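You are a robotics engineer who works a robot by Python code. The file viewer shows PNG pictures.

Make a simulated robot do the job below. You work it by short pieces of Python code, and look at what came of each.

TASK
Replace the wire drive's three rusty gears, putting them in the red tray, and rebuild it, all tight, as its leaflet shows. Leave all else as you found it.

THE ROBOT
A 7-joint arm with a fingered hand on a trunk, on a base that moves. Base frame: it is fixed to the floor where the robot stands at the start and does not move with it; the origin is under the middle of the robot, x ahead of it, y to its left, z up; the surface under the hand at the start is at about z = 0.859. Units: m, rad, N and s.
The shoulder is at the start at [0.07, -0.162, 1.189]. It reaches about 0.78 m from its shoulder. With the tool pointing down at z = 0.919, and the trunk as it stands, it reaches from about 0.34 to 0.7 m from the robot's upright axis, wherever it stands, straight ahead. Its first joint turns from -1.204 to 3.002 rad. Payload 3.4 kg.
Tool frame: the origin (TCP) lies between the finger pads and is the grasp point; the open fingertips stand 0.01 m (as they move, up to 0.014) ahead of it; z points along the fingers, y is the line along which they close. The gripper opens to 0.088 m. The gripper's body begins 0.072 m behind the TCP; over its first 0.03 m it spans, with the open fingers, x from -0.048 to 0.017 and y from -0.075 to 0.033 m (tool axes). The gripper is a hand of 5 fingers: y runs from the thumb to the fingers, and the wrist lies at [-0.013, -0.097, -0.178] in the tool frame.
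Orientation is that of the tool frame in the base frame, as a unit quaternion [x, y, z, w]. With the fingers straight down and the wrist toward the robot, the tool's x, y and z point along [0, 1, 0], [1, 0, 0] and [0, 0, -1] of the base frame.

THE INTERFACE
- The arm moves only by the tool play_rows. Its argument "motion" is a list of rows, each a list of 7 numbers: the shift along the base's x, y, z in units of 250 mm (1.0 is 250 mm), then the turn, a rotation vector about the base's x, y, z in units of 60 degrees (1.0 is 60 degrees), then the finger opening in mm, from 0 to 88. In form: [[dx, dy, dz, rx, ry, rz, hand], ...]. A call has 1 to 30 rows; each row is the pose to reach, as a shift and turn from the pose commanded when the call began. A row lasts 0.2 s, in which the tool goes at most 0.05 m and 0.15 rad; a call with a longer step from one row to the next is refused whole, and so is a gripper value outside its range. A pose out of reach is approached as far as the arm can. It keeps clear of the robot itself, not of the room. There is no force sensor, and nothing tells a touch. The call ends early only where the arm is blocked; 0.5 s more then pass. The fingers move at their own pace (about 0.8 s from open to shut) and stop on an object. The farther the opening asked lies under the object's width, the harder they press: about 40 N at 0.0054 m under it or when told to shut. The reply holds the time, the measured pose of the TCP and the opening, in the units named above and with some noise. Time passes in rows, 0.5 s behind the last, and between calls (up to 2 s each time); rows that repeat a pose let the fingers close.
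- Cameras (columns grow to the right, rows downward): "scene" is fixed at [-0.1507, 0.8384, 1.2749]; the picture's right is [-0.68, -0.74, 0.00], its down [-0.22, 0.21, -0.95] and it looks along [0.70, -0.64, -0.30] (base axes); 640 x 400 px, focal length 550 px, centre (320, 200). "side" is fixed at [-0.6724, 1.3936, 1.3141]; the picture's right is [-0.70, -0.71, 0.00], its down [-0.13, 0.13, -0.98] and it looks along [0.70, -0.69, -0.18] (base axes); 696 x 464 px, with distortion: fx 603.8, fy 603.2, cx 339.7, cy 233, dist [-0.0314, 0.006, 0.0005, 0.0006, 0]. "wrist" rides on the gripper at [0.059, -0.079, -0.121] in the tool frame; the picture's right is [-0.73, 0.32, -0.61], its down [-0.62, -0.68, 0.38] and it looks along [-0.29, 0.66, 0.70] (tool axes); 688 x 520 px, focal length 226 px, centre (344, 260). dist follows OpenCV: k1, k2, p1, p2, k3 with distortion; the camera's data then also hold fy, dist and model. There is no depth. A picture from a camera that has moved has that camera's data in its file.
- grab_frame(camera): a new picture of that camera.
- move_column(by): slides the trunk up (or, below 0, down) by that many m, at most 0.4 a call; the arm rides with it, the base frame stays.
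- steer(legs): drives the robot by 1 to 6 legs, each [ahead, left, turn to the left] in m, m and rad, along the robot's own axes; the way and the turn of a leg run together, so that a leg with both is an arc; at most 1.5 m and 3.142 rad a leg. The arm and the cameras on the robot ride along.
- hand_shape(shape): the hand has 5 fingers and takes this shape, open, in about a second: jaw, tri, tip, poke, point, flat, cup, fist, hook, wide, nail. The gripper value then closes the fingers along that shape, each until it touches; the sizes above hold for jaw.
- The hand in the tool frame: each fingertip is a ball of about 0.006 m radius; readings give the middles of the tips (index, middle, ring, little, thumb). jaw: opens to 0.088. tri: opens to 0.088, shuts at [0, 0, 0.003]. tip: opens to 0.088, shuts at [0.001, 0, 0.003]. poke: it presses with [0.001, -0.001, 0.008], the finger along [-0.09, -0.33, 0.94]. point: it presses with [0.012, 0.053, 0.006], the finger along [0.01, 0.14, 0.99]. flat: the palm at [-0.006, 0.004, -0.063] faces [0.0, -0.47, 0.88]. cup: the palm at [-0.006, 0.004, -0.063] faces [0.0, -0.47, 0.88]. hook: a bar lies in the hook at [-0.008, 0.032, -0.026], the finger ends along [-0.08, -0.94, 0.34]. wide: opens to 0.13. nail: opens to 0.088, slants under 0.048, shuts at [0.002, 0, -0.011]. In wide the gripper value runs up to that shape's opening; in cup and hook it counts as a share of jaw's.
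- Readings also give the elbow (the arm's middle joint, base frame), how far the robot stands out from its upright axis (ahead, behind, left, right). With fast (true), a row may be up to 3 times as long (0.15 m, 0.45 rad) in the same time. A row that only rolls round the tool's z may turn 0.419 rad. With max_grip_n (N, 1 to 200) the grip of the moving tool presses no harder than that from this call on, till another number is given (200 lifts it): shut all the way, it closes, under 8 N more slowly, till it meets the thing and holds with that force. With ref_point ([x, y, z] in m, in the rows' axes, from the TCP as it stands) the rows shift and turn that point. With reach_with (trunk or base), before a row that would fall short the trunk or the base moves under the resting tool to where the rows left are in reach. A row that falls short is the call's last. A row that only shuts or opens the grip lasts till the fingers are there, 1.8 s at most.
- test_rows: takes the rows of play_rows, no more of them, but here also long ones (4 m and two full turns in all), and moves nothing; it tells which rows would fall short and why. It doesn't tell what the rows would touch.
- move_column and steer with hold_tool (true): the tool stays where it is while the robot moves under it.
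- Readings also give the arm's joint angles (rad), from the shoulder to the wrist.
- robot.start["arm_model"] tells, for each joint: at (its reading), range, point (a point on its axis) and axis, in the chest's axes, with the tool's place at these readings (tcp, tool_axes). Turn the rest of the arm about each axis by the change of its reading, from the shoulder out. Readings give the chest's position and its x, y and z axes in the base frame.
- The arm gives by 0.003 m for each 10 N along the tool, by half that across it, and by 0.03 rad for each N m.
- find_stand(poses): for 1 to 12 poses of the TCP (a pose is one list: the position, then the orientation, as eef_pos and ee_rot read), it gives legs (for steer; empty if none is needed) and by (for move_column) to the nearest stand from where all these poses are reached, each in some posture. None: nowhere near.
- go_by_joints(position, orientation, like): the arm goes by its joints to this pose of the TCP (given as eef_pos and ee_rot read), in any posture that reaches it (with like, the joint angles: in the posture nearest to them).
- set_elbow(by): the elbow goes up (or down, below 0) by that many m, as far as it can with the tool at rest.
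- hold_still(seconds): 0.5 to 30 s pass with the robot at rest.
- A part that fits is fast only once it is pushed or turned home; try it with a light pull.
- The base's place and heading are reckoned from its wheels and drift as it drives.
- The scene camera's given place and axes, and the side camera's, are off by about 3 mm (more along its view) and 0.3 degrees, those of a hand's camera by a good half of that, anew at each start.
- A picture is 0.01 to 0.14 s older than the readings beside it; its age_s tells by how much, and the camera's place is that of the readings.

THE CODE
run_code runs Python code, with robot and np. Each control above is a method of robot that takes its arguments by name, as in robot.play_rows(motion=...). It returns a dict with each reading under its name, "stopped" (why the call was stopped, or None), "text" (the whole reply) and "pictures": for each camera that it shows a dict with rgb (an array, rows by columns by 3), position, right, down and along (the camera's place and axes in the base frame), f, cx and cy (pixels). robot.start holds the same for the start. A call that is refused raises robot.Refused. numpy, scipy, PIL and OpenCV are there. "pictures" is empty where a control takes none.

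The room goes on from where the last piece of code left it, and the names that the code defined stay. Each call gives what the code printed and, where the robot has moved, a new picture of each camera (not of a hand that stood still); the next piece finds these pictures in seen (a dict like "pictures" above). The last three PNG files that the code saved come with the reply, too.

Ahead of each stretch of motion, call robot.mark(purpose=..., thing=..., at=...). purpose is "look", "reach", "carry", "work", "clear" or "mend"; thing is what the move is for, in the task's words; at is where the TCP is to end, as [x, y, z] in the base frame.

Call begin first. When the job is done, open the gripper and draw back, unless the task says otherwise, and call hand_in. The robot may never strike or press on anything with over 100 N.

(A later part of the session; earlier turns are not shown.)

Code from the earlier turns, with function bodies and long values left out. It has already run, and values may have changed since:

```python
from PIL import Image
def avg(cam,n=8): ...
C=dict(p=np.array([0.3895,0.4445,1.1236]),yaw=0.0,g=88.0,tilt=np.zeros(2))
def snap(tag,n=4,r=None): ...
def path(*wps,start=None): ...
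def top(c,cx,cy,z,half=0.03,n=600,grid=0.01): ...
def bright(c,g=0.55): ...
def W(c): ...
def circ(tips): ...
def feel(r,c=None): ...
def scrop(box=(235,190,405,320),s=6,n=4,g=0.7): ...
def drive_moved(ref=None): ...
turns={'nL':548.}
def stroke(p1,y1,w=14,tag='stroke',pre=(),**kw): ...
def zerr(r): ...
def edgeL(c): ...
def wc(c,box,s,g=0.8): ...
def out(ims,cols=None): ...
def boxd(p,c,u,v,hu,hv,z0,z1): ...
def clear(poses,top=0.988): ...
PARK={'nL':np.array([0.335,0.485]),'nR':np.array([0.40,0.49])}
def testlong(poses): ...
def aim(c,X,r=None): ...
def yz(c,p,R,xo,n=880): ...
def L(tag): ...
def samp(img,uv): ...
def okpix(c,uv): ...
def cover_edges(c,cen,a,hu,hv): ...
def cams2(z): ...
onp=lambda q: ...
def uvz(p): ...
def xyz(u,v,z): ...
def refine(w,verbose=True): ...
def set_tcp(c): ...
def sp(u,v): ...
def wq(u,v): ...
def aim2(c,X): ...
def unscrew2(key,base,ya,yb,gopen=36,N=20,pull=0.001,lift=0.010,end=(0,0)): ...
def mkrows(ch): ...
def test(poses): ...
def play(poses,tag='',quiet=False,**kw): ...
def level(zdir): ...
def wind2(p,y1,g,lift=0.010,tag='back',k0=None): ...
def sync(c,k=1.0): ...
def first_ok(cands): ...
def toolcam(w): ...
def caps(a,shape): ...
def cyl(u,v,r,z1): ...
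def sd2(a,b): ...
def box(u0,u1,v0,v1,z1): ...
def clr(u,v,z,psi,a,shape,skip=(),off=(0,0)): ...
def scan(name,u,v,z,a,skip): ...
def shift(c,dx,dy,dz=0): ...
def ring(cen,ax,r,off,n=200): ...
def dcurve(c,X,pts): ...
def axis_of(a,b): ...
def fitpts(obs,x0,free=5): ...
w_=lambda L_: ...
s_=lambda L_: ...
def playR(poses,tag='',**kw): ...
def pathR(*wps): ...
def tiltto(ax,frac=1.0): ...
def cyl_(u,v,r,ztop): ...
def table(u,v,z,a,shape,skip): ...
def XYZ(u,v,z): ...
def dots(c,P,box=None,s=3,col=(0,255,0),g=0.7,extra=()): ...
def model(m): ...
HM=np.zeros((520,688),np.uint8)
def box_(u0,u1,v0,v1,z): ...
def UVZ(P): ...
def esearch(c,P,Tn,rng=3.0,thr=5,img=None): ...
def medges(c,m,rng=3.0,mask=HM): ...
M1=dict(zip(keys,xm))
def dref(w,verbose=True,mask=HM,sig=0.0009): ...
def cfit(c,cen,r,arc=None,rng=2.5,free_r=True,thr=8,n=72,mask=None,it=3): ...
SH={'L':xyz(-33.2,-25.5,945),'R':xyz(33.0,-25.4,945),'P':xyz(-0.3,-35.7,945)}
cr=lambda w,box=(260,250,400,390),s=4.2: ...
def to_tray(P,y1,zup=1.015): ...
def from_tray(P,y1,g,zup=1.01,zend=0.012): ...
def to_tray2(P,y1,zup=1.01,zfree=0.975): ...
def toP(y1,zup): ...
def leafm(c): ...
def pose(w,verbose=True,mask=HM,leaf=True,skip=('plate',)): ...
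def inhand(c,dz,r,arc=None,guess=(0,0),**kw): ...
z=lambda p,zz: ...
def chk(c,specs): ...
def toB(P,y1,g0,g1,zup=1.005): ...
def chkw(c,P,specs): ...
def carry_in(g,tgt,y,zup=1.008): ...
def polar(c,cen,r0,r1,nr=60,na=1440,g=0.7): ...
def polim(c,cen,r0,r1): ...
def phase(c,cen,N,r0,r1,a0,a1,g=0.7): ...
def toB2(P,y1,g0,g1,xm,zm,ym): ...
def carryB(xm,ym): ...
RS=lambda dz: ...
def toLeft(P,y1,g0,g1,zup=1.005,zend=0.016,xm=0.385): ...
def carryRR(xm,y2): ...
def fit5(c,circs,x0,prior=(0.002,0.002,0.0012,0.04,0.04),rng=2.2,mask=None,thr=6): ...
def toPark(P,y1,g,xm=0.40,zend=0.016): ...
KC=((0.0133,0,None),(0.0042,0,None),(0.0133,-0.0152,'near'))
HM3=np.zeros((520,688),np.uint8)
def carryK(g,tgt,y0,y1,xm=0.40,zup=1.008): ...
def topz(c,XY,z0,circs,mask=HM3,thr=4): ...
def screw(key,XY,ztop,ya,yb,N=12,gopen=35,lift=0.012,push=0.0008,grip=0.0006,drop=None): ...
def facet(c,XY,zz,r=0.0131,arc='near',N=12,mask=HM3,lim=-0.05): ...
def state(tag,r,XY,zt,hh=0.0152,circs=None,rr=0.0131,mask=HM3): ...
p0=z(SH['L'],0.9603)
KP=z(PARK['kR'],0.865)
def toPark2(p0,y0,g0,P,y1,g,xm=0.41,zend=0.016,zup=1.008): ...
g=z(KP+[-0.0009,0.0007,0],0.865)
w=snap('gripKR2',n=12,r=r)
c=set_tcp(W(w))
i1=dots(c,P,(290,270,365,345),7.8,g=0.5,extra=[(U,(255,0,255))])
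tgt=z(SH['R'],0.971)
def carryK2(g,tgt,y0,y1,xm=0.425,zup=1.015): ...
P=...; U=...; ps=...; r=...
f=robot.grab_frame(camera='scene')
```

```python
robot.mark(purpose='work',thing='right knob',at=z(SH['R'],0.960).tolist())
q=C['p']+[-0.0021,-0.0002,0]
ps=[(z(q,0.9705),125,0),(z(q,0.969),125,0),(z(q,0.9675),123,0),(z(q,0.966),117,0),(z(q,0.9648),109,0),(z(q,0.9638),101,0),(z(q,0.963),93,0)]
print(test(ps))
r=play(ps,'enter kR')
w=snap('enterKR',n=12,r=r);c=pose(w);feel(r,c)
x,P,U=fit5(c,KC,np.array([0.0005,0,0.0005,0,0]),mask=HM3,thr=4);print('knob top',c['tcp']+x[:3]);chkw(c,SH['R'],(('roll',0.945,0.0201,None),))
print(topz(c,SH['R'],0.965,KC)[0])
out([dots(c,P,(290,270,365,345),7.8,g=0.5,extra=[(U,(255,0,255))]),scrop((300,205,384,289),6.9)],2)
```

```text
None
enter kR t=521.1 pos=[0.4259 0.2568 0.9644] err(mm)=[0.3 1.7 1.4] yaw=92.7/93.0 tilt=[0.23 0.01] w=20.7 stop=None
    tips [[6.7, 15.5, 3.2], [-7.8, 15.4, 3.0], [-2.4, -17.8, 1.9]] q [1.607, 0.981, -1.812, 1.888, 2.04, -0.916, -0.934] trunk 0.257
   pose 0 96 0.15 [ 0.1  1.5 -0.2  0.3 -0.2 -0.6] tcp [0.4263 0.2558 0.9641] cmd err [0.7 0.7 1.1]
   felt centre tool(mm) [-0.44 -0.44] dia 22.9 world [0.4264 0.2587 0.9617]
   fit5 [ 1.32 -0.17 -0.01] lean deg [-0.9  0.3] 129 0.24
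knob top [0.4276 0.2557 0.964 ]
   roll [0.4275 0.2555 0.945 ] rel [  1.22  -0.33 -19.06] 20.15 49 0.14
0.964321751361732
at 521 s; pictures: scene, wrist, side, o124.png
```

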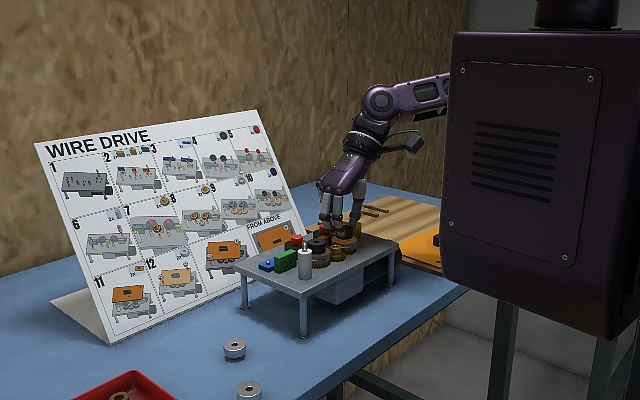

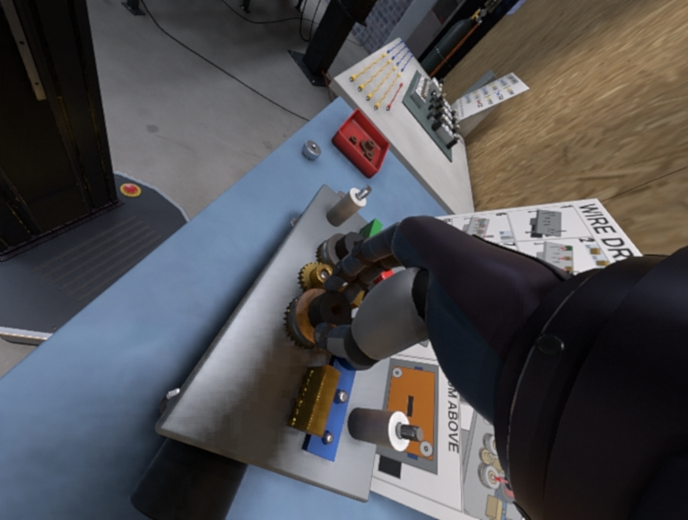

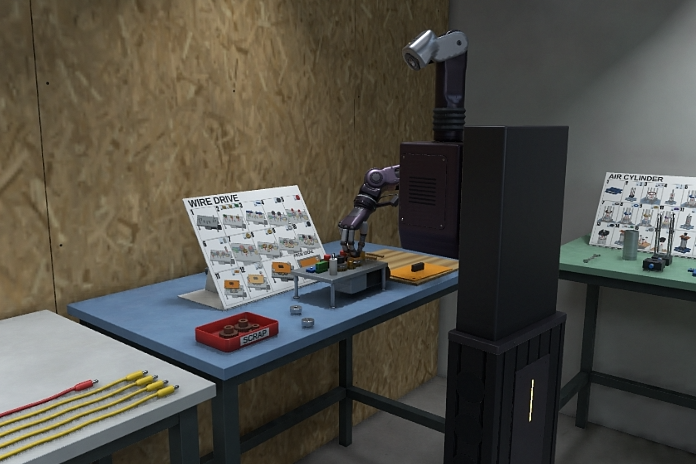

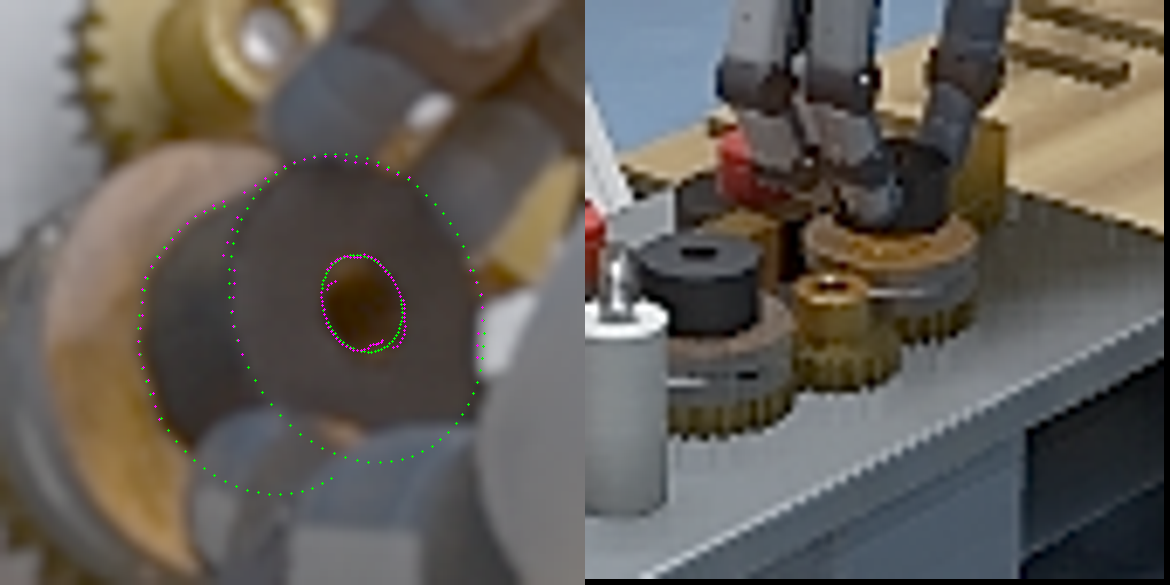

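```python
r=stroke(z(SH['R'],0.9623),-75,tag='kR 1',max_grip_n=10);turns['kR_in']=168
c,zt,f0,P,U=state('kR1',r,SH['R'],0.9636);ims=[dots(c,P,(290,270,365,345),5.9,g=0.5,extra=[(U,(255,0,255))])]
if zt<0.9645:
    for k in(2,3,4):
        r=screw('kR_in',SH['R'],zt,178,-75,push=0.0008 if k==2 else 0.0003,grip=0.0005,lift=0.010)
        c,zz,f1,P,U=state(f'kR{k}',r,SH['R'],zt-0.00088);print('   lag',round((f1-(f0-253)+15)%30-15,1),turns['kR_in']);f0=f1
        ims.append(dots(c,P,(290,270,365,345),5.9,g=0.5,extra=[(U,(255,0,255))]))
        if abs(zz-(zt-0.00088))>0.0005: break
        zt=(zt-0.00088+zz)/2
out(ims,4)
```

```text
kR 1 t=524.0 pos=[0.4266 0.256  0.9634] err(mm)=[-1.1  0.7  1.1] yaw=-75.4/-75.0 tilt=[-0.28 -0.5 ] w=19.1 stop=None
    tips [[7.3, 16.2, 4.1], [-7.8, 15.4, 3.0], [1.1, -16.5, 1.4]] q [2.096, 0.218, -2.435, 2.042, 1.611, -1.342, 2.909] trunk 0.257
   kR1: top 0.9635 facet (17.5, 0.15, 0.04, 77) yaw err -0.38 tips x [ 7.3 -7.8  1.1] y [ 16.2  15.4 -16.5] z [4.1 3.  1.4]
kR_in +253 t=534.3 pos=[0.427  0.2558 0.9614] err(mm)=[-0.7  0.5  0.1] yaw=-74.9/-75.0 tilt=[-0.41 -0.4 ] w=19.0 stop=None
    tips [[7.9, 13.4, 2.8], [-7.1, 14.6, 3.3], [0.7, -17.0, 1.8]] q [2.096, 0.213, -2.442, 2.044, 1.602, -1.337, 2.911] trunk 0.257
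   felt centre tool(mm) [-0.77 -0.6 ] dia 20.9 world [0.4261 0.2562 0.9588]
   kR2: top 0.9626 facet (9.1, 0.13, 0.04, 73) yaw err 0.16 tips x [ 7.9 -7.1  0.7] y [ 13.4  14.6 -17. ] z [2.8 3.3 1.8]
   lag 4.6 421
kR_in +253 t=544.2 pos=[0.4279 0.2557 0.9609] err(mm)=[ 0.2  0.4 -0. ] yaw=-75.3/-75.0 tilt=[-0.62 -0.54] w=19.3 stop=None
    tips [[7.0, 15.2, 3.9], [-8.3, 13.5, 3.1], [-0.2, -17.0, 1.8]] q [2.117, 0.194, -2.464, 2.047, 1.618, -1.306, 2.913] trunk 0.257
   felt centre tool(mm) [ 0.98 -0.36] dia 21.4 world [0.4288 0.2563 0.958 ]
   kR3: top 0.9617 facet (0.2, 0.14, 0.02, 78) yaw err -0.08 tips x [ 7.  -8.3 -0.2] y [ 15.2  13.5 -17. ] z [3.9 3.1 1.8]
   lag 4.1 674
kR_in +253 t=554.5 pos=[0.4273 0.2545 0.9604] err(mm)=[-0.4 -0.8  0.4] yaw=-75.3/-75.0 tilt=[-0.17 -0.48] w=21.3 stop=None
    tips [[8.7, 15.0, 2.7], [-8.2, 15.3, 2.9], [0.8, -18.2, 2.2]] q [2.094, 0.211, -2.445, 2.039, 1.606, -1.333, 2.908] trunk 0.257
   felt centre tool(mm) [-0.03 -0.46] dia 23.5 world [0.4272 0.255  0.9578]
   kR4: top 0.9608 facet (24.0, 0.14, 0.05, 74) yaw err -0.18 tips x [ 8.7 -8.2  0.8] y [ 15.   15.3 -18.2] z [2.7 2.9 2.2]
   lag 6.8 927
at 554 s; pictures: scene, wrist, side, o125.png
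```

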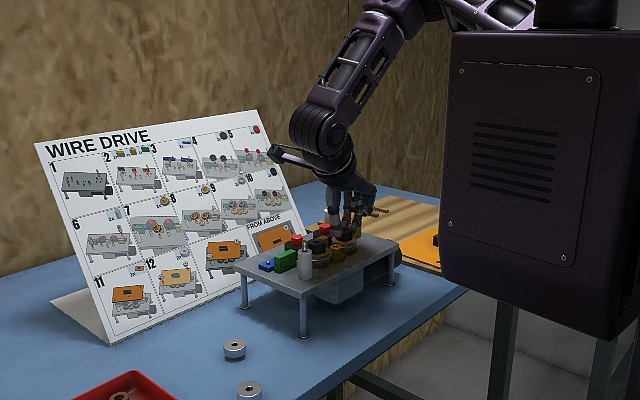

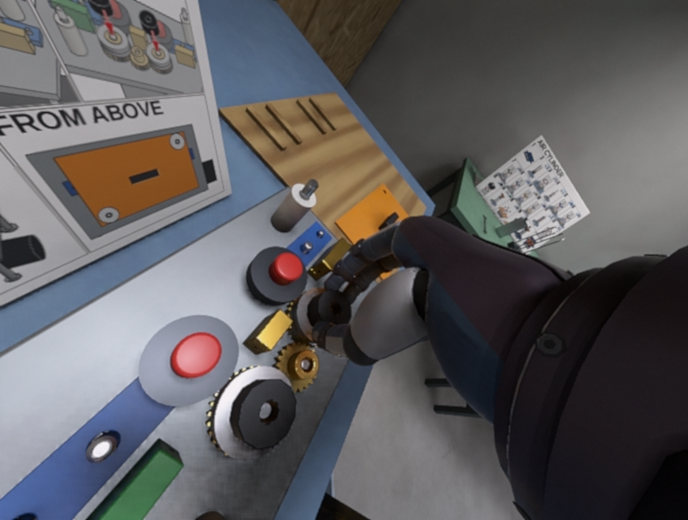

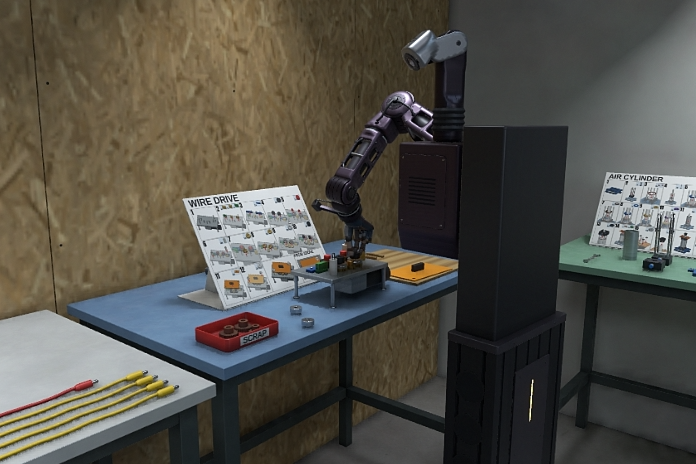

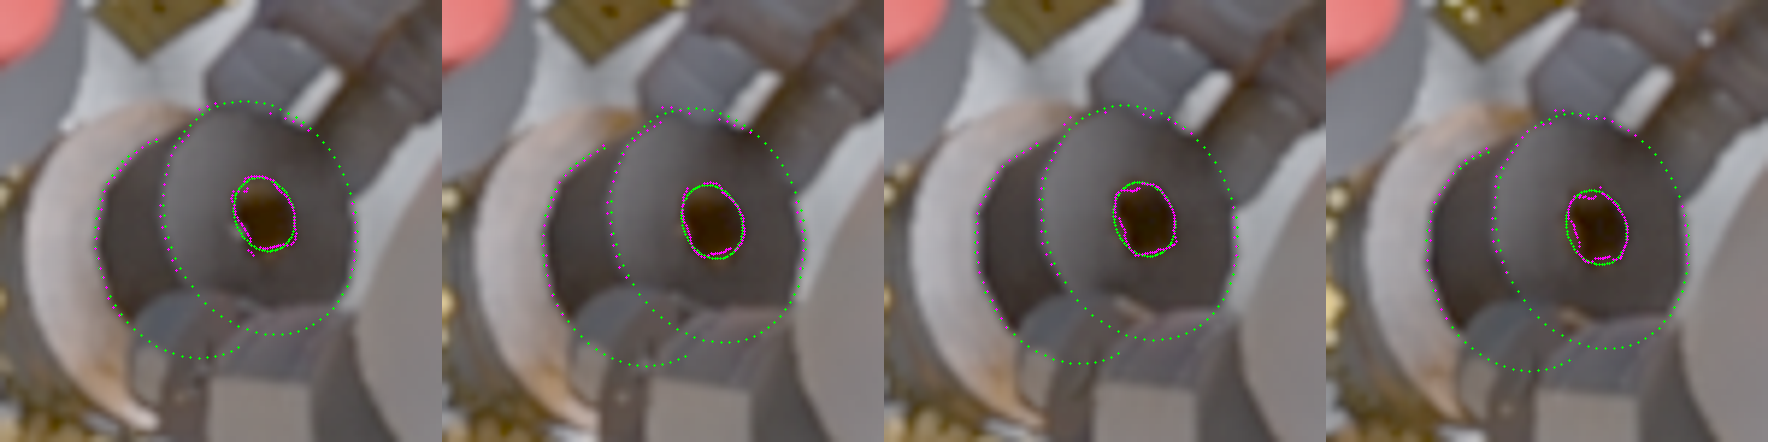

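```python
def twist(r):
    ft=np.array(r['fingertips'])*1000;return round(float((ft[0,0]+ft[1,0])/2-ft[4,0]),1)
r=screw('kR_in',SH['R'],0.9608,178,20,N=22,push=0.0,grip=0.0003,lift=0.010)
c,zz,f1,P,U=state('kR5',r,SH['R'],0.9605);lag=(f1-(f0-158+4)+15)%30-15;print('   lag',round(lag,1),'twist',twist(r));f0=f1
ims=[dots(c,P,(290,270,365,345),5.9,g=0.5,extra=[(U,(255,0,255))])]
if twist(r)<4:
    for y in(-18,-40,-58):
        y0=C['yaw'];r=stroke(C['p']-[0,0,0.0001],y,tag='kR5',max_grip_n=22);turns['kR_in']+=y0-y
        c,zz,f1,P,U=state(f'kR5_{y}',r,SH['R'],0.9603);lag=(f1-(f0+y-y0)+15)%30-15;print('   lag',round(lag,1),'twist',twist(r),turns['kR_in']);f0=f1
        ims.append(dots(c,P,(290,270,365,345),5.9,g=0.5,extra=[(U,(255,0,255))]))
        if twist(r)>=4 or abs(lag)>6: break
out(ims,4)
```

```text
kR_in +158 t=562.9 pos=[0.4279 0.2542 0.9604] err(mm)=[ 0.2 -1.1  0.4] yaw=19.4/20.0 tilt=[ 0.15 -0.39] w=17.5 stop=None
    tips [[5.7, 15.6, 3.0], [-8.8, 12.5, 3.1], [-0.1, -16.1, 2.6]] q [1.662, 1.007, -1.939, 2.339, 0.775, -1.038, 1.251] trunk 0.257
   felt centre tool(mm) [ 1.45 -0.  ] dia 20.3 world [0.4274 0.2556 0.9575]
   kR5: top 0.9607 facet (18.2, 0.13, 0.04, 79) yaw err -0.55 tips x [ 5.7 -8.8 -0.1] y [ 15.6  12.5 -16.1] z [3.  3.1 2.6]
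   lag -1.8 twist -1.5
kR5 t=564.0 pos=[0.428  0.2544 0.9595] err(mm)=[ 0.3 -0.9 -0.4] yaw=-18.5/-18.0 tilt=[-0.08 -0.48] w=16.7 stop=None
    tips [[7.8, 13.5, 2.7], [-8.8, 14.2, 3.3], [-4.6, -14.4, 0.4]] q [1.869, 0.689, -2.183, 2.358, 0.834, -1.414, 2.138] trunk 0.257
   kR5_-18: top 0.9596 facet (25.2, 0.11, 0.02, 78) yaw err -0.35 tips x [ 7.8 -8.8 -4.6] y [ 13.5  14.2 -14.4] z [2.7 3.3 0.4]
   lag -15.0 twist 4.1 1123.0
at 564 s; pictures: scene, wrist, side, o126.png
```

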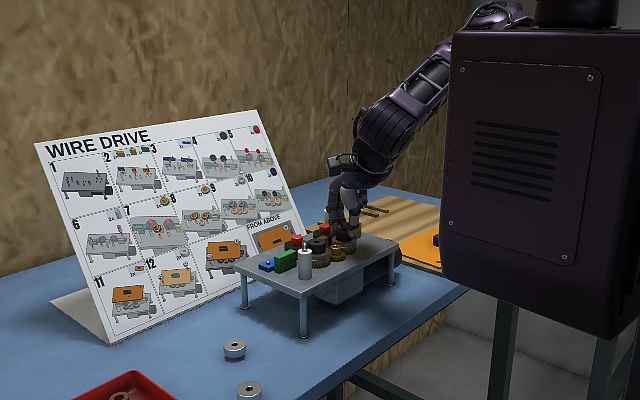

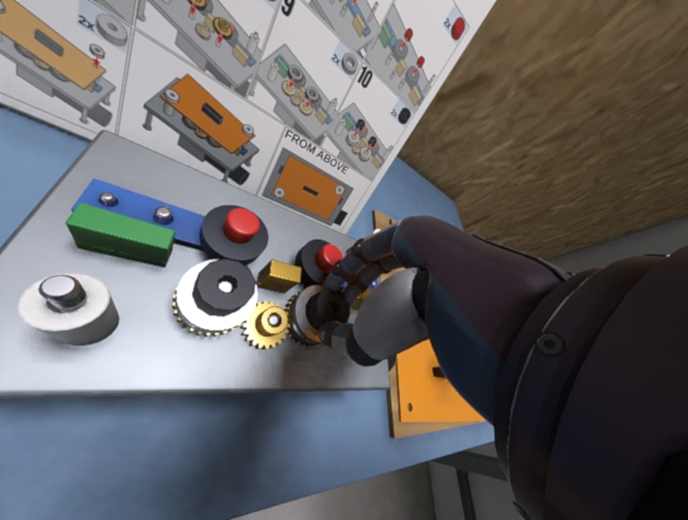

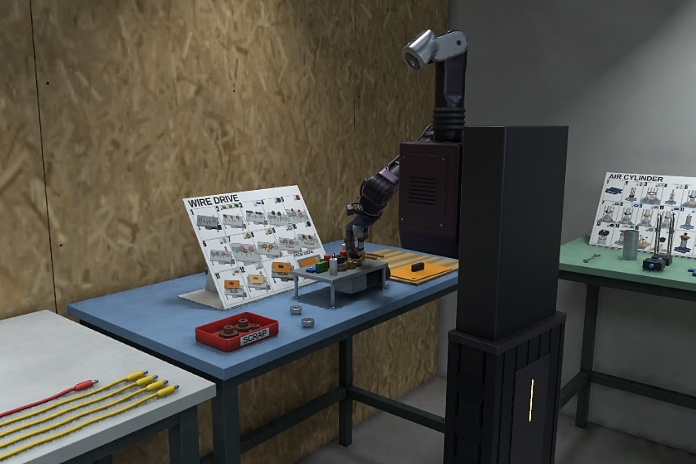

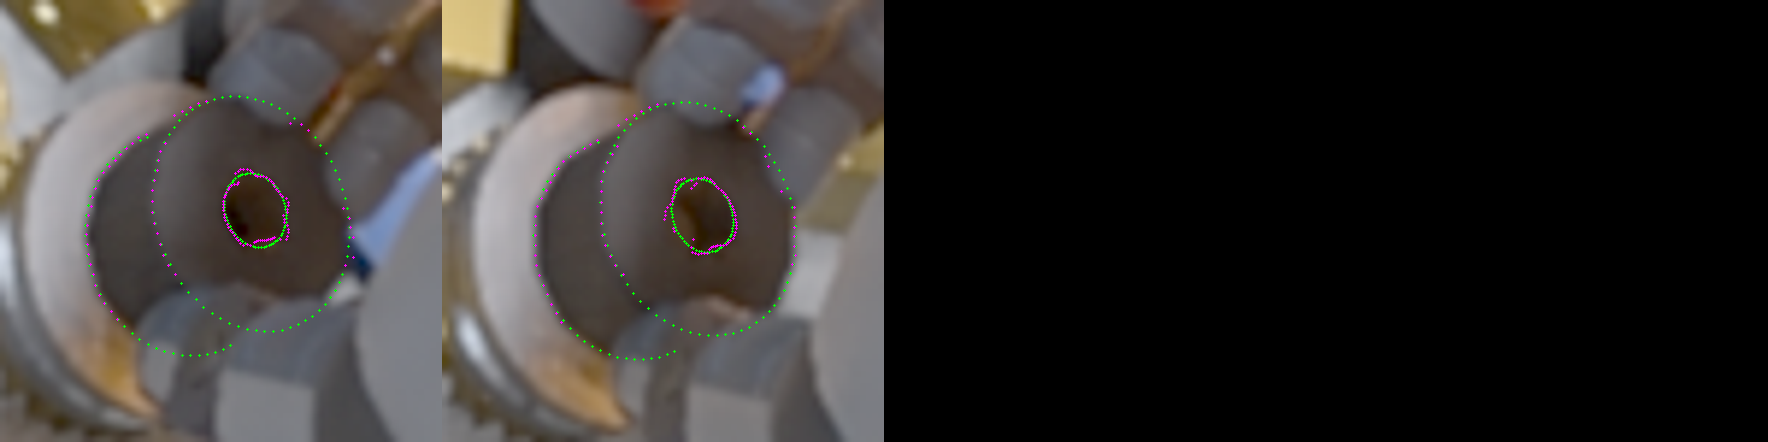

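```python
r=stroke(C['p'],-38,w=10,tag='kR6',max_grip_n=32)
c,zz,f1,P,U=state('kR6',r,SH['R'],0.9603);print('turned',round((f0-f1+10)%30-10,1),'twist',twist(r));f0=f1
print('knob L now',facet(c,SH['L'],0.9603-0.0152,mask=HM),facet(c,SH['L'],0.9603,arc='far',mask=HM),topz(c,SH['L'],0.9603,KC,mask=HM)[0])
drive_moved()
out([dots(c,P,(290,270,365,345),7.8,g=0.5,extra=[(U,(255,0,255))]),scrop((290,205,374,289),6.9)],2)
```

```text
kR6 t=565.0 pos=[0.428  0.2539 0.9593] err(mm)=[ 0.3 -1.4 -0.6] yaw=-37.9/-38.0 tilt=[-0.36 -0.3 ] w=13.8 stop=None
    tips [[8.8, 12.8, 2.0], [-6.0, 13.3, 3.3], [-6.3, -15.5, 1.0]] q [2.0, 0.469, -2.327, 2.285, 1.065, -1.417, 2.538] trunk 0.257
   kR6: top 0.9600 facet (16.3, 0.15, 0.03, 78) yaw err -0.03 tips x [ 8.8 -6.  -6.3] y [ 12.8  13.3 -15.5] z [2.  3.3 1. ]
turned 8.9 twist 7.7
knob L now (24.4, 0.19, 0.04, 107) (24.5, 0.15, 0.03, 124) 0.9610487341684335
   drive shift px [(0.01, 0.04, 0.95), (0.06, -0.12, 0.9), (0.03, 0.04, 0.69), (-0.06, 0.06, 0.97)]
at 565 s; pictures: scene, wrist, side, o127.png
```

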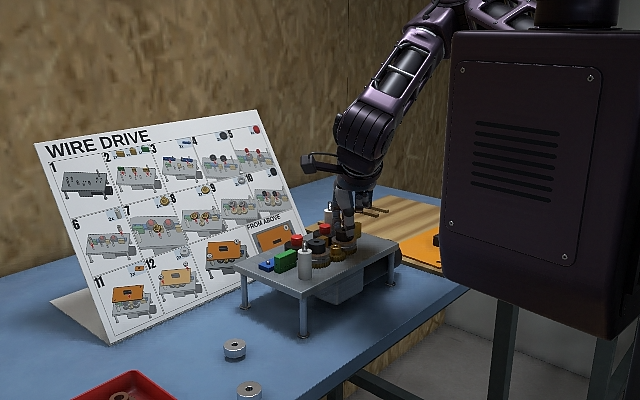

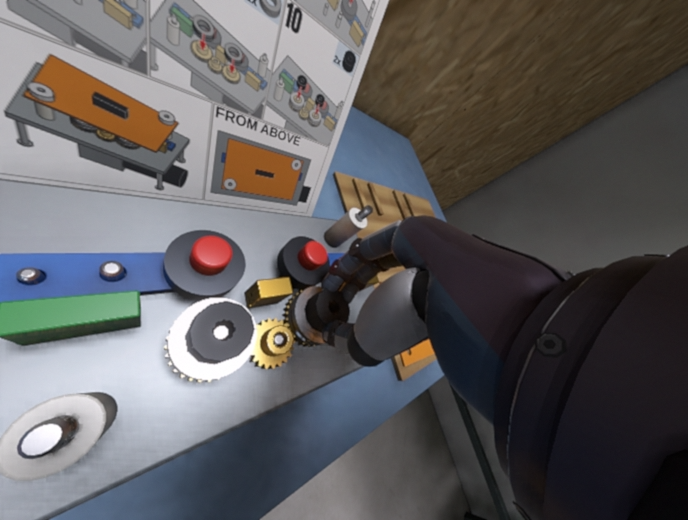

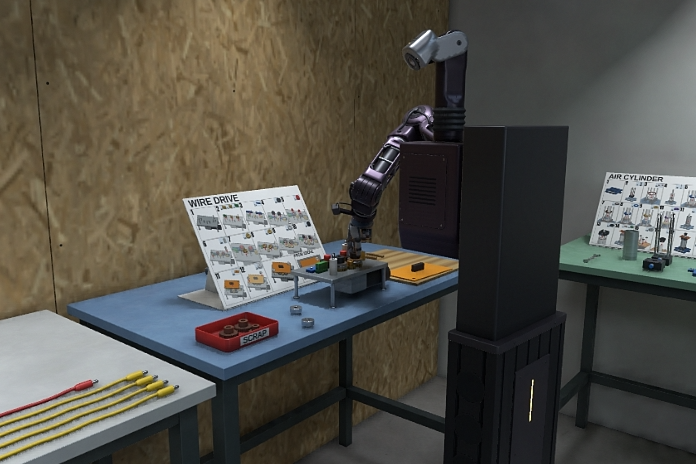

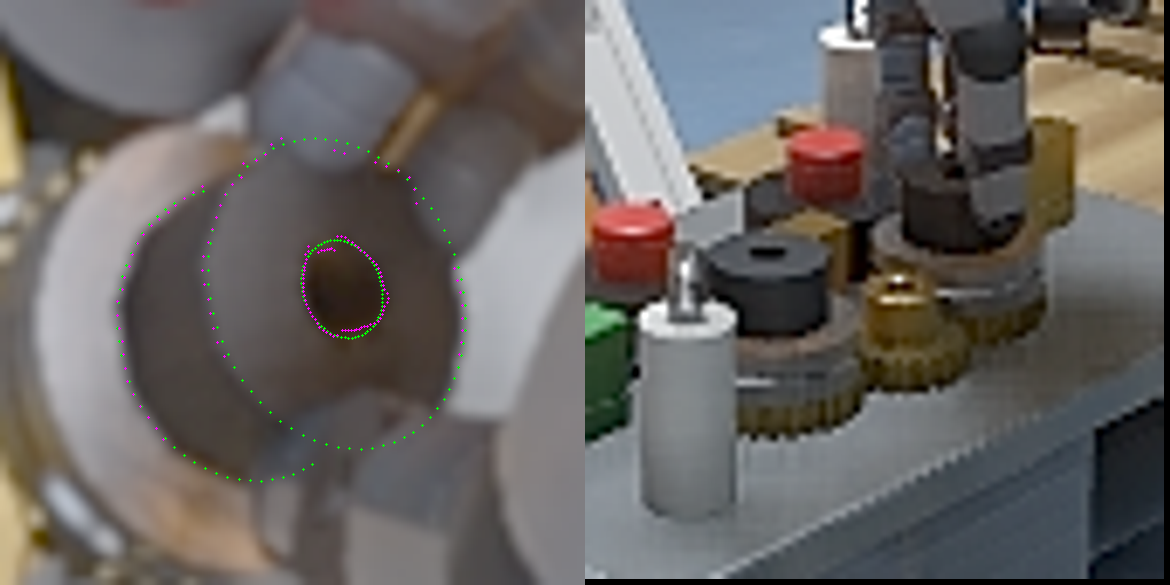

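```python
r=stroke(C['p'],-52,w=7,tag='kR7',max_grip_n=32)
c,zz,f1,P,U=state('kR7',r,SH['R'],0.9603);print('turned',round((f0-f1+10)%30-10,1),'twist',twist(r));f0=f1
out([dots(c,P,(290,270,365,345),7.8,g=0.5,extra=[(U,(255,0,255))]),scrop((290,205,374,289),6.9)],2)
for t in('aboveH','gripH','liftH','parkC','setC','parkedC'):
    w=L(t);print(t,w['cmd'],w.get('read',{}).get('width'),w.get('read',{}).get('fingertips'))
out([Image.fromarray(bright(L(t),0.7)['rgb']).resize((588,444)) for t in('aboveH','gripH','liftH','parkC','setC','parkedC')],3)
```

```text
kR7 t=565.9 pos=[0.4258 0.2539 0.9587] err(mm)=[-1.9 -1.4 -1.2] yaw=-51.9/-52.0 tilt=[-0.14 -0.29] w=13.9 stop=None
    tips [[9.6, 13.6, 2.7], [-8.4, 14.0, 2.6], [-5.2, -13.6, 1.1]] q [2.04, 0.356, -2.368, 2.206, 1.264, -1.398, 2.719] trunk 0.257
   kR7: top 0.9603 facet (7.4, 0.14, 0.05, 83) yaw err 0.10 tips x [ 9.6 -8.4 -5.2] y [ 13.6  14.  -13.6] z [2.7 2.6 1.1]
turned 8.9 twist 5.8
aboveH (array([0.449 , 0.2915, 1.035 ]), 5.4, 32.0) 0.0309 [[0.0063, 0.0215, 0.0024], [-0.0071, 0.0225, 0.0027], [-0.0206, -0.0065, -0.0459], [-0.03, -0.0066, -0.0523], [-0.0004, -0.0221, 0.0029]]
gripH (array([0.4521, 0.2914, 0.9861]), 5.4, 0.0) 0.011 [[0.007, 0.0099, 0.0031], [-0.0072, 0.0104, 0.0029], [-0.021, -0.0061, -0.0487], [-0.0297, -0.0072, -0.0528], [-0.0001, -0.0112, 0.0016]]
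liftH (array([0.4521, 0.2914, 1.0211]), 5.4, 0.0) 0.0066 [[0.0074, 0.0117, 0.0033], [-0.0088, 0.007, 0.0029], [-0.021, -0.0037, -0.0552], [-0.0309, -0.0048, -0.0589], [0.0053, -0.0097, 0.0024]]
parkC (array([ 0.427, -0.015,  0.883]), 5.4, 0.0) 0.0065 [[0.0079, 0.009, 0.0036], [-0.0073, 0.008, 0.0021], [-0.021, -0.0037, -0.0552], [-0.0309, -0.0048, -0.0589], [0.0019, -0.0112, 0.0021]]
setC (array([ 0.427, -0.015,  0.876]), 5.4, 0.0) 0.0065 [[0.0079, 0.009, 0.0036], [-0.0073, 0.008, 0.0021], [-0.021, -0.0037, -0.0552], [-0.0309, -0.0048, -0.0589], [0.0019, -0.0112, 0.0021]]
parkedC (array([ 0.427, -0.015,  0.946]), 5.4, 36.0) 0.0379 [[0.0067, 0.0232, 0.0033], [-0.0073, 0.024, 0.0034], [-0.0209, -0.0063, -0.047], [-0.0301, -0.0072, -0.0519], [0.0004, -0.0254, 0.002]]
at 566 s; pictures: scene, wrist, side, o128.png, o129.png
```

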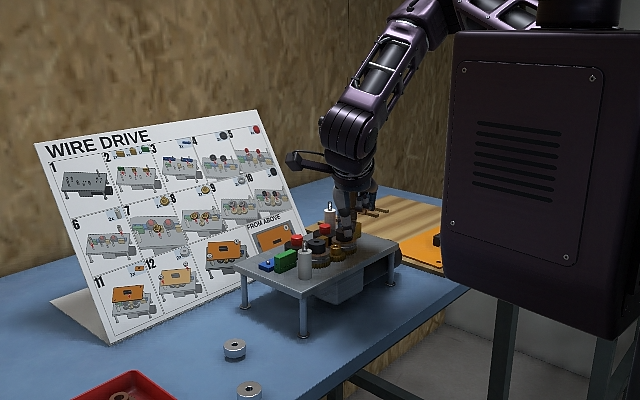

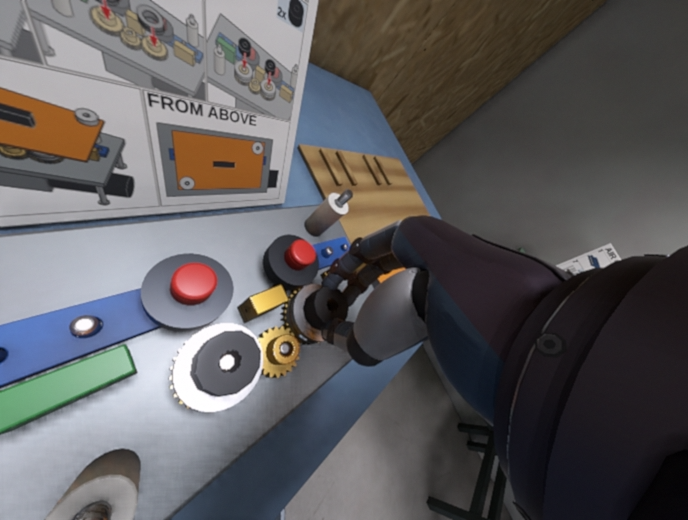

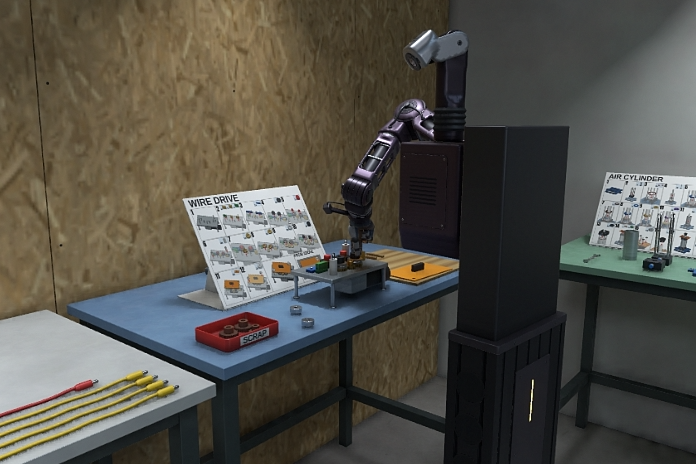

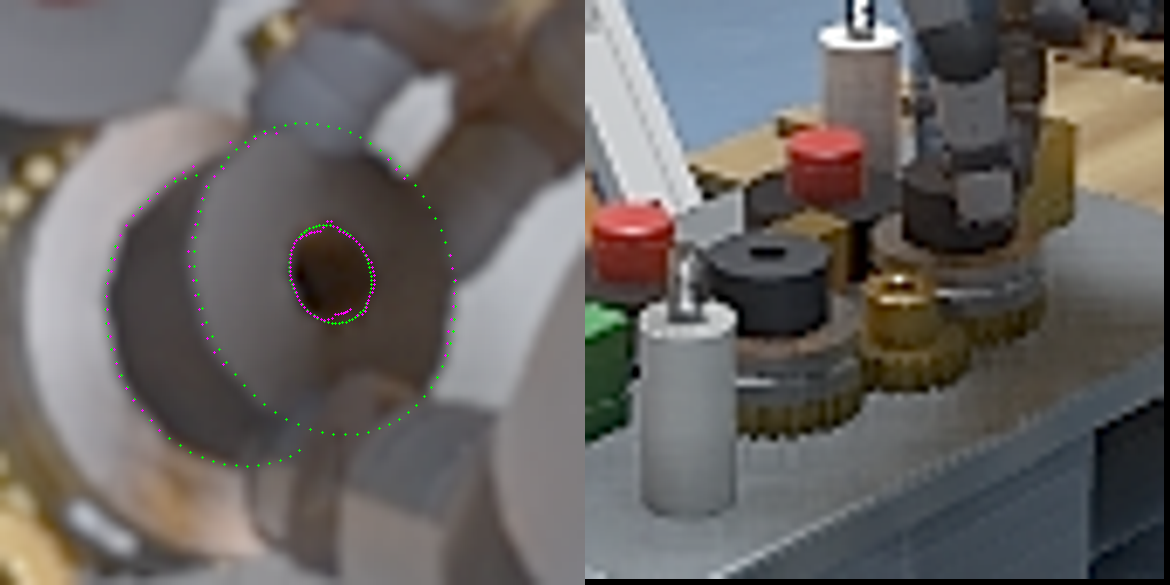

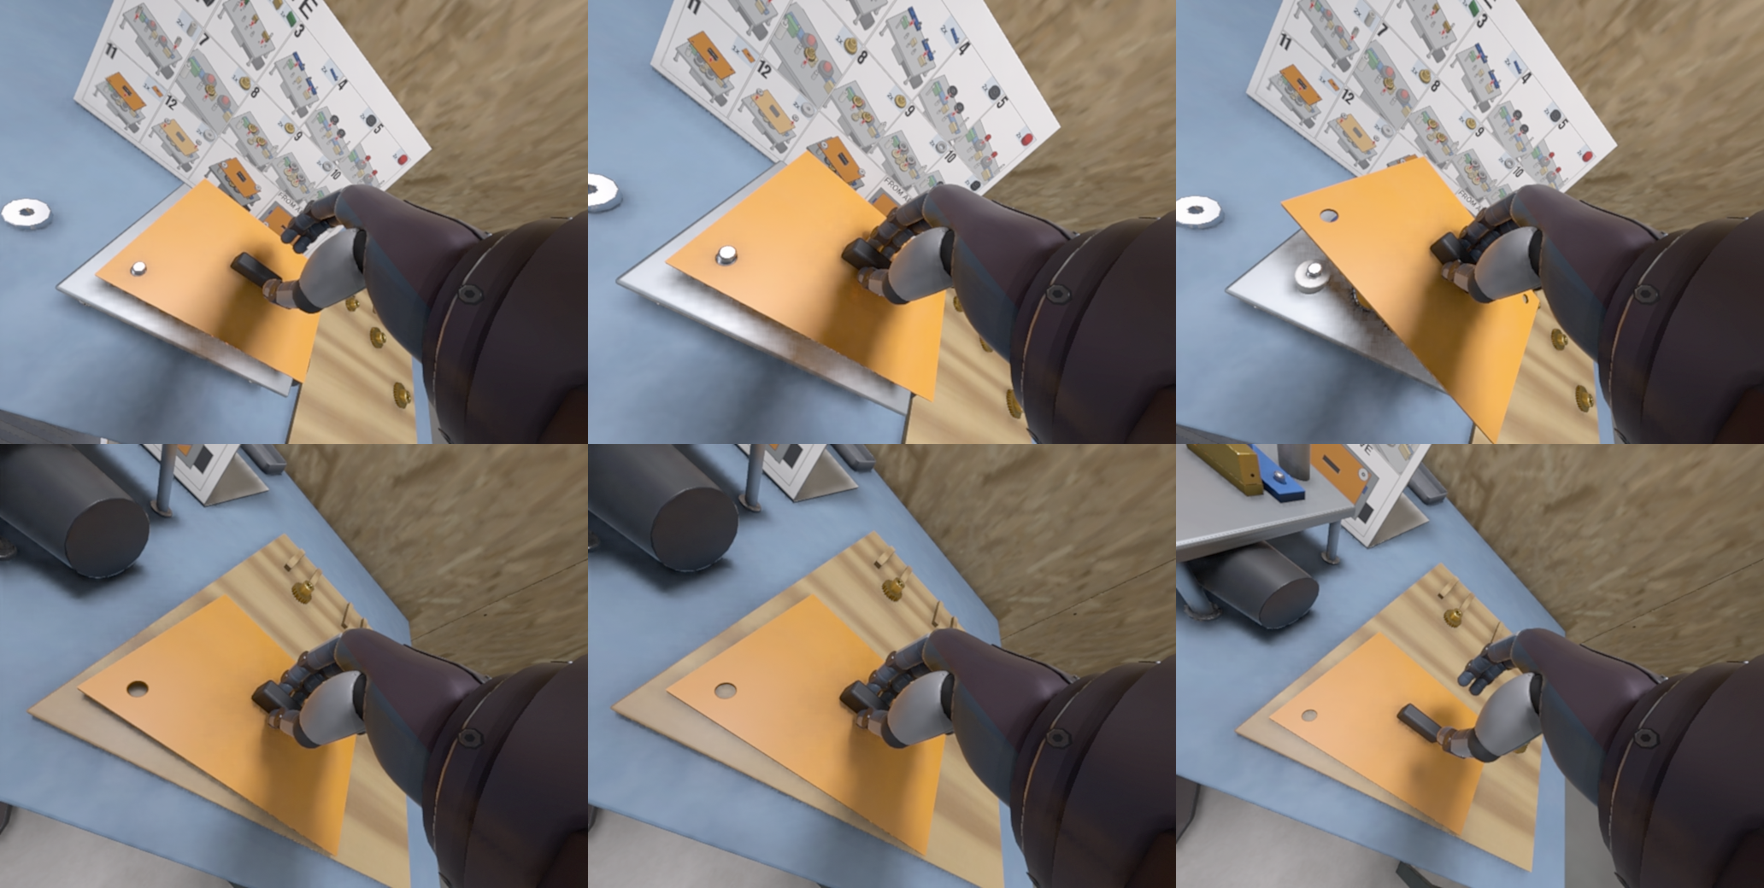

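```python
ims=[]
for y in(-64,-76):
    r=stroke(C['p'],y,w=6,tag='kR8',max_grip_n=32)
    c,zz,f1,P,U=state(f'kR8_{y}',r,SH['R'],0.9603);d=(f0-f1+10)%30-10;print('turned',round(d,1),'twist',twist(r));f0=f1
    ims.append(dots(c,P,(290,270,365,345),7.8,g=0.5,extra=[(U,(255,0,255))]))
    if d<3: break
out(ims+[scrop((290,205,374,289),6.9)],3)
```

```text
kR8 t=566.6 pos=[0.4261 0.2544 0.9586] err(mm)=[-1.6 -0.9 -1.3] yaw=-63.7/-64.0 tilt=[-0.22 -0.05] w=13.9 stop=None
    tips [[9.6, 13.6, 2.7], [-8.4, 14.0, 2.6], [-6.6, -14.1, 0.8]] q [2.093, 0.248, -2.438, 2.126, 1.449, -1.33, 2.838] trunk 0.257
   kR8_-64: top 0.9600 facet (26.8, 0.17, 0.03, 82) yaw err 0.42 tips x [ 9.6 -8.4 -6.6] y [ 13.6  14.  -14.1] z [2.7 2.6 0.8]
turned 10.6 twist 7.2
kR8 t=567.5 pos=[0.4275 0.2554 0.96  ] err(mm)=[-0.2  0.1  0.1] yaw=-75.6/-76.0 tilt=[-0.36  0.07] w=13.7 stop=None
    tips [[8.1, 12.9, 2.9], [-7.0, 13.5, 2.7], [-7.9, -13.8, 0.5]] q [2.11, 0.187, -2.466, 2.04, 1.625, -1.312, 2.915] trunk 0.257
   kR8_-76: top 0.9604 facet (20.0, 0.09, 0.04, 81) yaw err 0.40 tips x [ 8.1 -7.  -7.9] y [ 12.9  13.5 -13.8] z [2.9 2.7 0.5]
turned 6.8 twist 8.4
at 568 s; pictures: scene, wrist, side, o130.png
```

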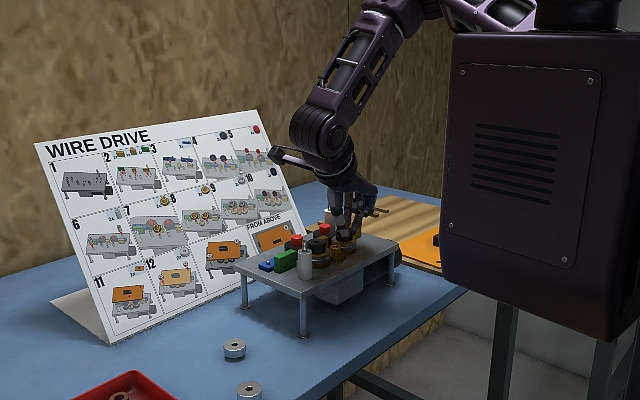

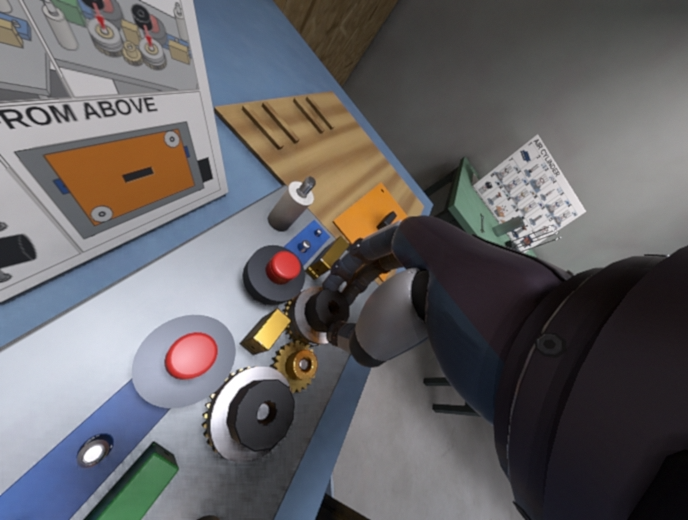

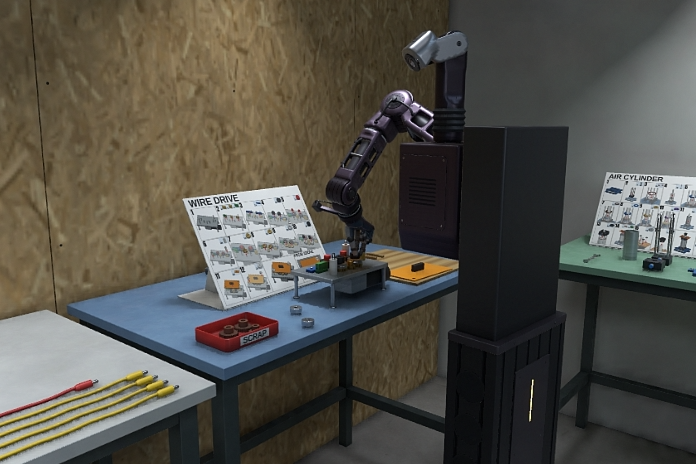

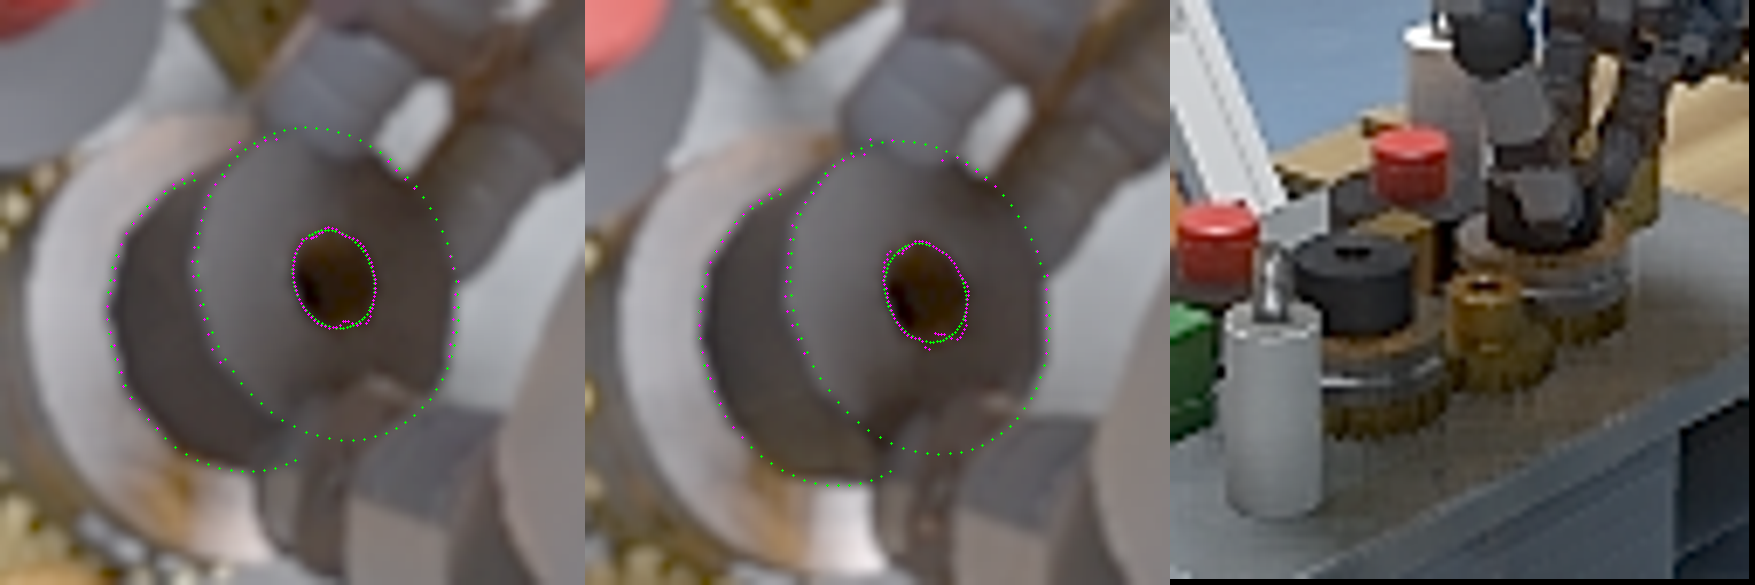

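```python
ims=[]
for t in('kR4','kR5_-18','kR6','kR7','kR8_-64','kR8_-76'):
    cc=pose(L(t),False)
    print(t,'pinion',phase(cc,z(SH['P'],0.933),21,0.0125,0.0142,120,240),'gear L',phase(cc,z(SH['L'],0.933),30,0.0205,0.0212,60,200),'knob L',facet(cc,SH['L'],0.9603-0.0152,mask=HM)[0], 'joint7',L(t)['read']['joint angles'][6])
    ims.append(top(bright(cc,0.7),0.419,0.287,0.933,0.05,440,0))
out(ims,4)
NL=xyz(M1['sLu'],M1['sLv'],0);NR=xyz(M1['sRu'],M1['sRv'],0);print(NL,NR)
for t,XY in(('B',NL),('gripL',NL),('turnL1',NL),('turnL2',NL),('aboveR',NR),('turnR',NR)):
    w=L(t);cc=refine(w,False) if -81<w['cmd'][1]<31 else set_tcp(W(w))
    print(t,w['cmd'][1],w['cmd'][2],facet(cc,XY,0.974,r=0.0143),facet(cc,XY,0.9865,r=0.0143,arc=None),w.get('read',{}).get('fingertips',[0]*5)[::4])
```

```text
kR4 pinion (5.2, 5.1) gear L (9.9, 3.2) knob L 25.3 joint7 2.908
kR5_-18 pinion (4.0, 10.2) gear L (8.0, 23.7) knob L 24.3 joint7 2.138
kR6 pinion (4.4, 10.8) gear L (8.2, 16.2) knob L 24.4 joint7 2.538
kR7 pinion (5.1, 7.0) gear L (9.8, 6.3) knob L 27.5 joint7 2.719
kR8_-64 pinion (5.1, 9.0) gear L (10.5, 3.0) knob L 25.2 joint7 2.838
kR8_-76 pinion (5.6, 3.9) gear L (11.7, 2.7) knob L 26.0 joint7 2.915
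[0.3966 0.3664 0.    ] [0.5027 0.2154 0.    ]
B -85.0 44.0 (1.9, 0.02, 0.38, 107) (4.6, 0.13, 0.12, 194) [[0.0072, 0.028, 0.003], [-0.0003, -0.0301, 0.0036]]
gripL -78.0 0.0 (4.0, 0.15, 0.07, 66) (7.7, 0.12, 0.05, 67) [[0.0081, 0.0168, 0.0045], [-0.0011, -0.0172, 0.0012]]
turnL1 -18.0 0.0 (2.6, 0.11, 0.07, 74) (24.0, 0.19, 0.17, 73) [[0.0092, 0.0156, 0.0041], [-0.0001, -0.0175, 0.003]]
turnL2 205.0 0.0 (9.4, 0.19, 0.14, 50) (10.8, 0.22, 0.1, 89) [[0.0065, 0.0153, 0.0024], [0.0034, -0.0189, 0.0018]]
aboveR -80.0 44.0 (2.1, 0.05, 0.07, 105) (6.1, 0.19, 0.18, 188) [[0.0063, 0.0272, 0.0038], [-0.0002, -0.0286, 0.0028]]
turnR 124.0 0.0 (28.1, 0.07, 0.06, 73) (18.9, 0.31, 0.4, 87) [[0.0067, 0.015, 0.0029], [-0.0006, -0.0184, 0.0027]]
at 568 s; pictures: o131.png
```

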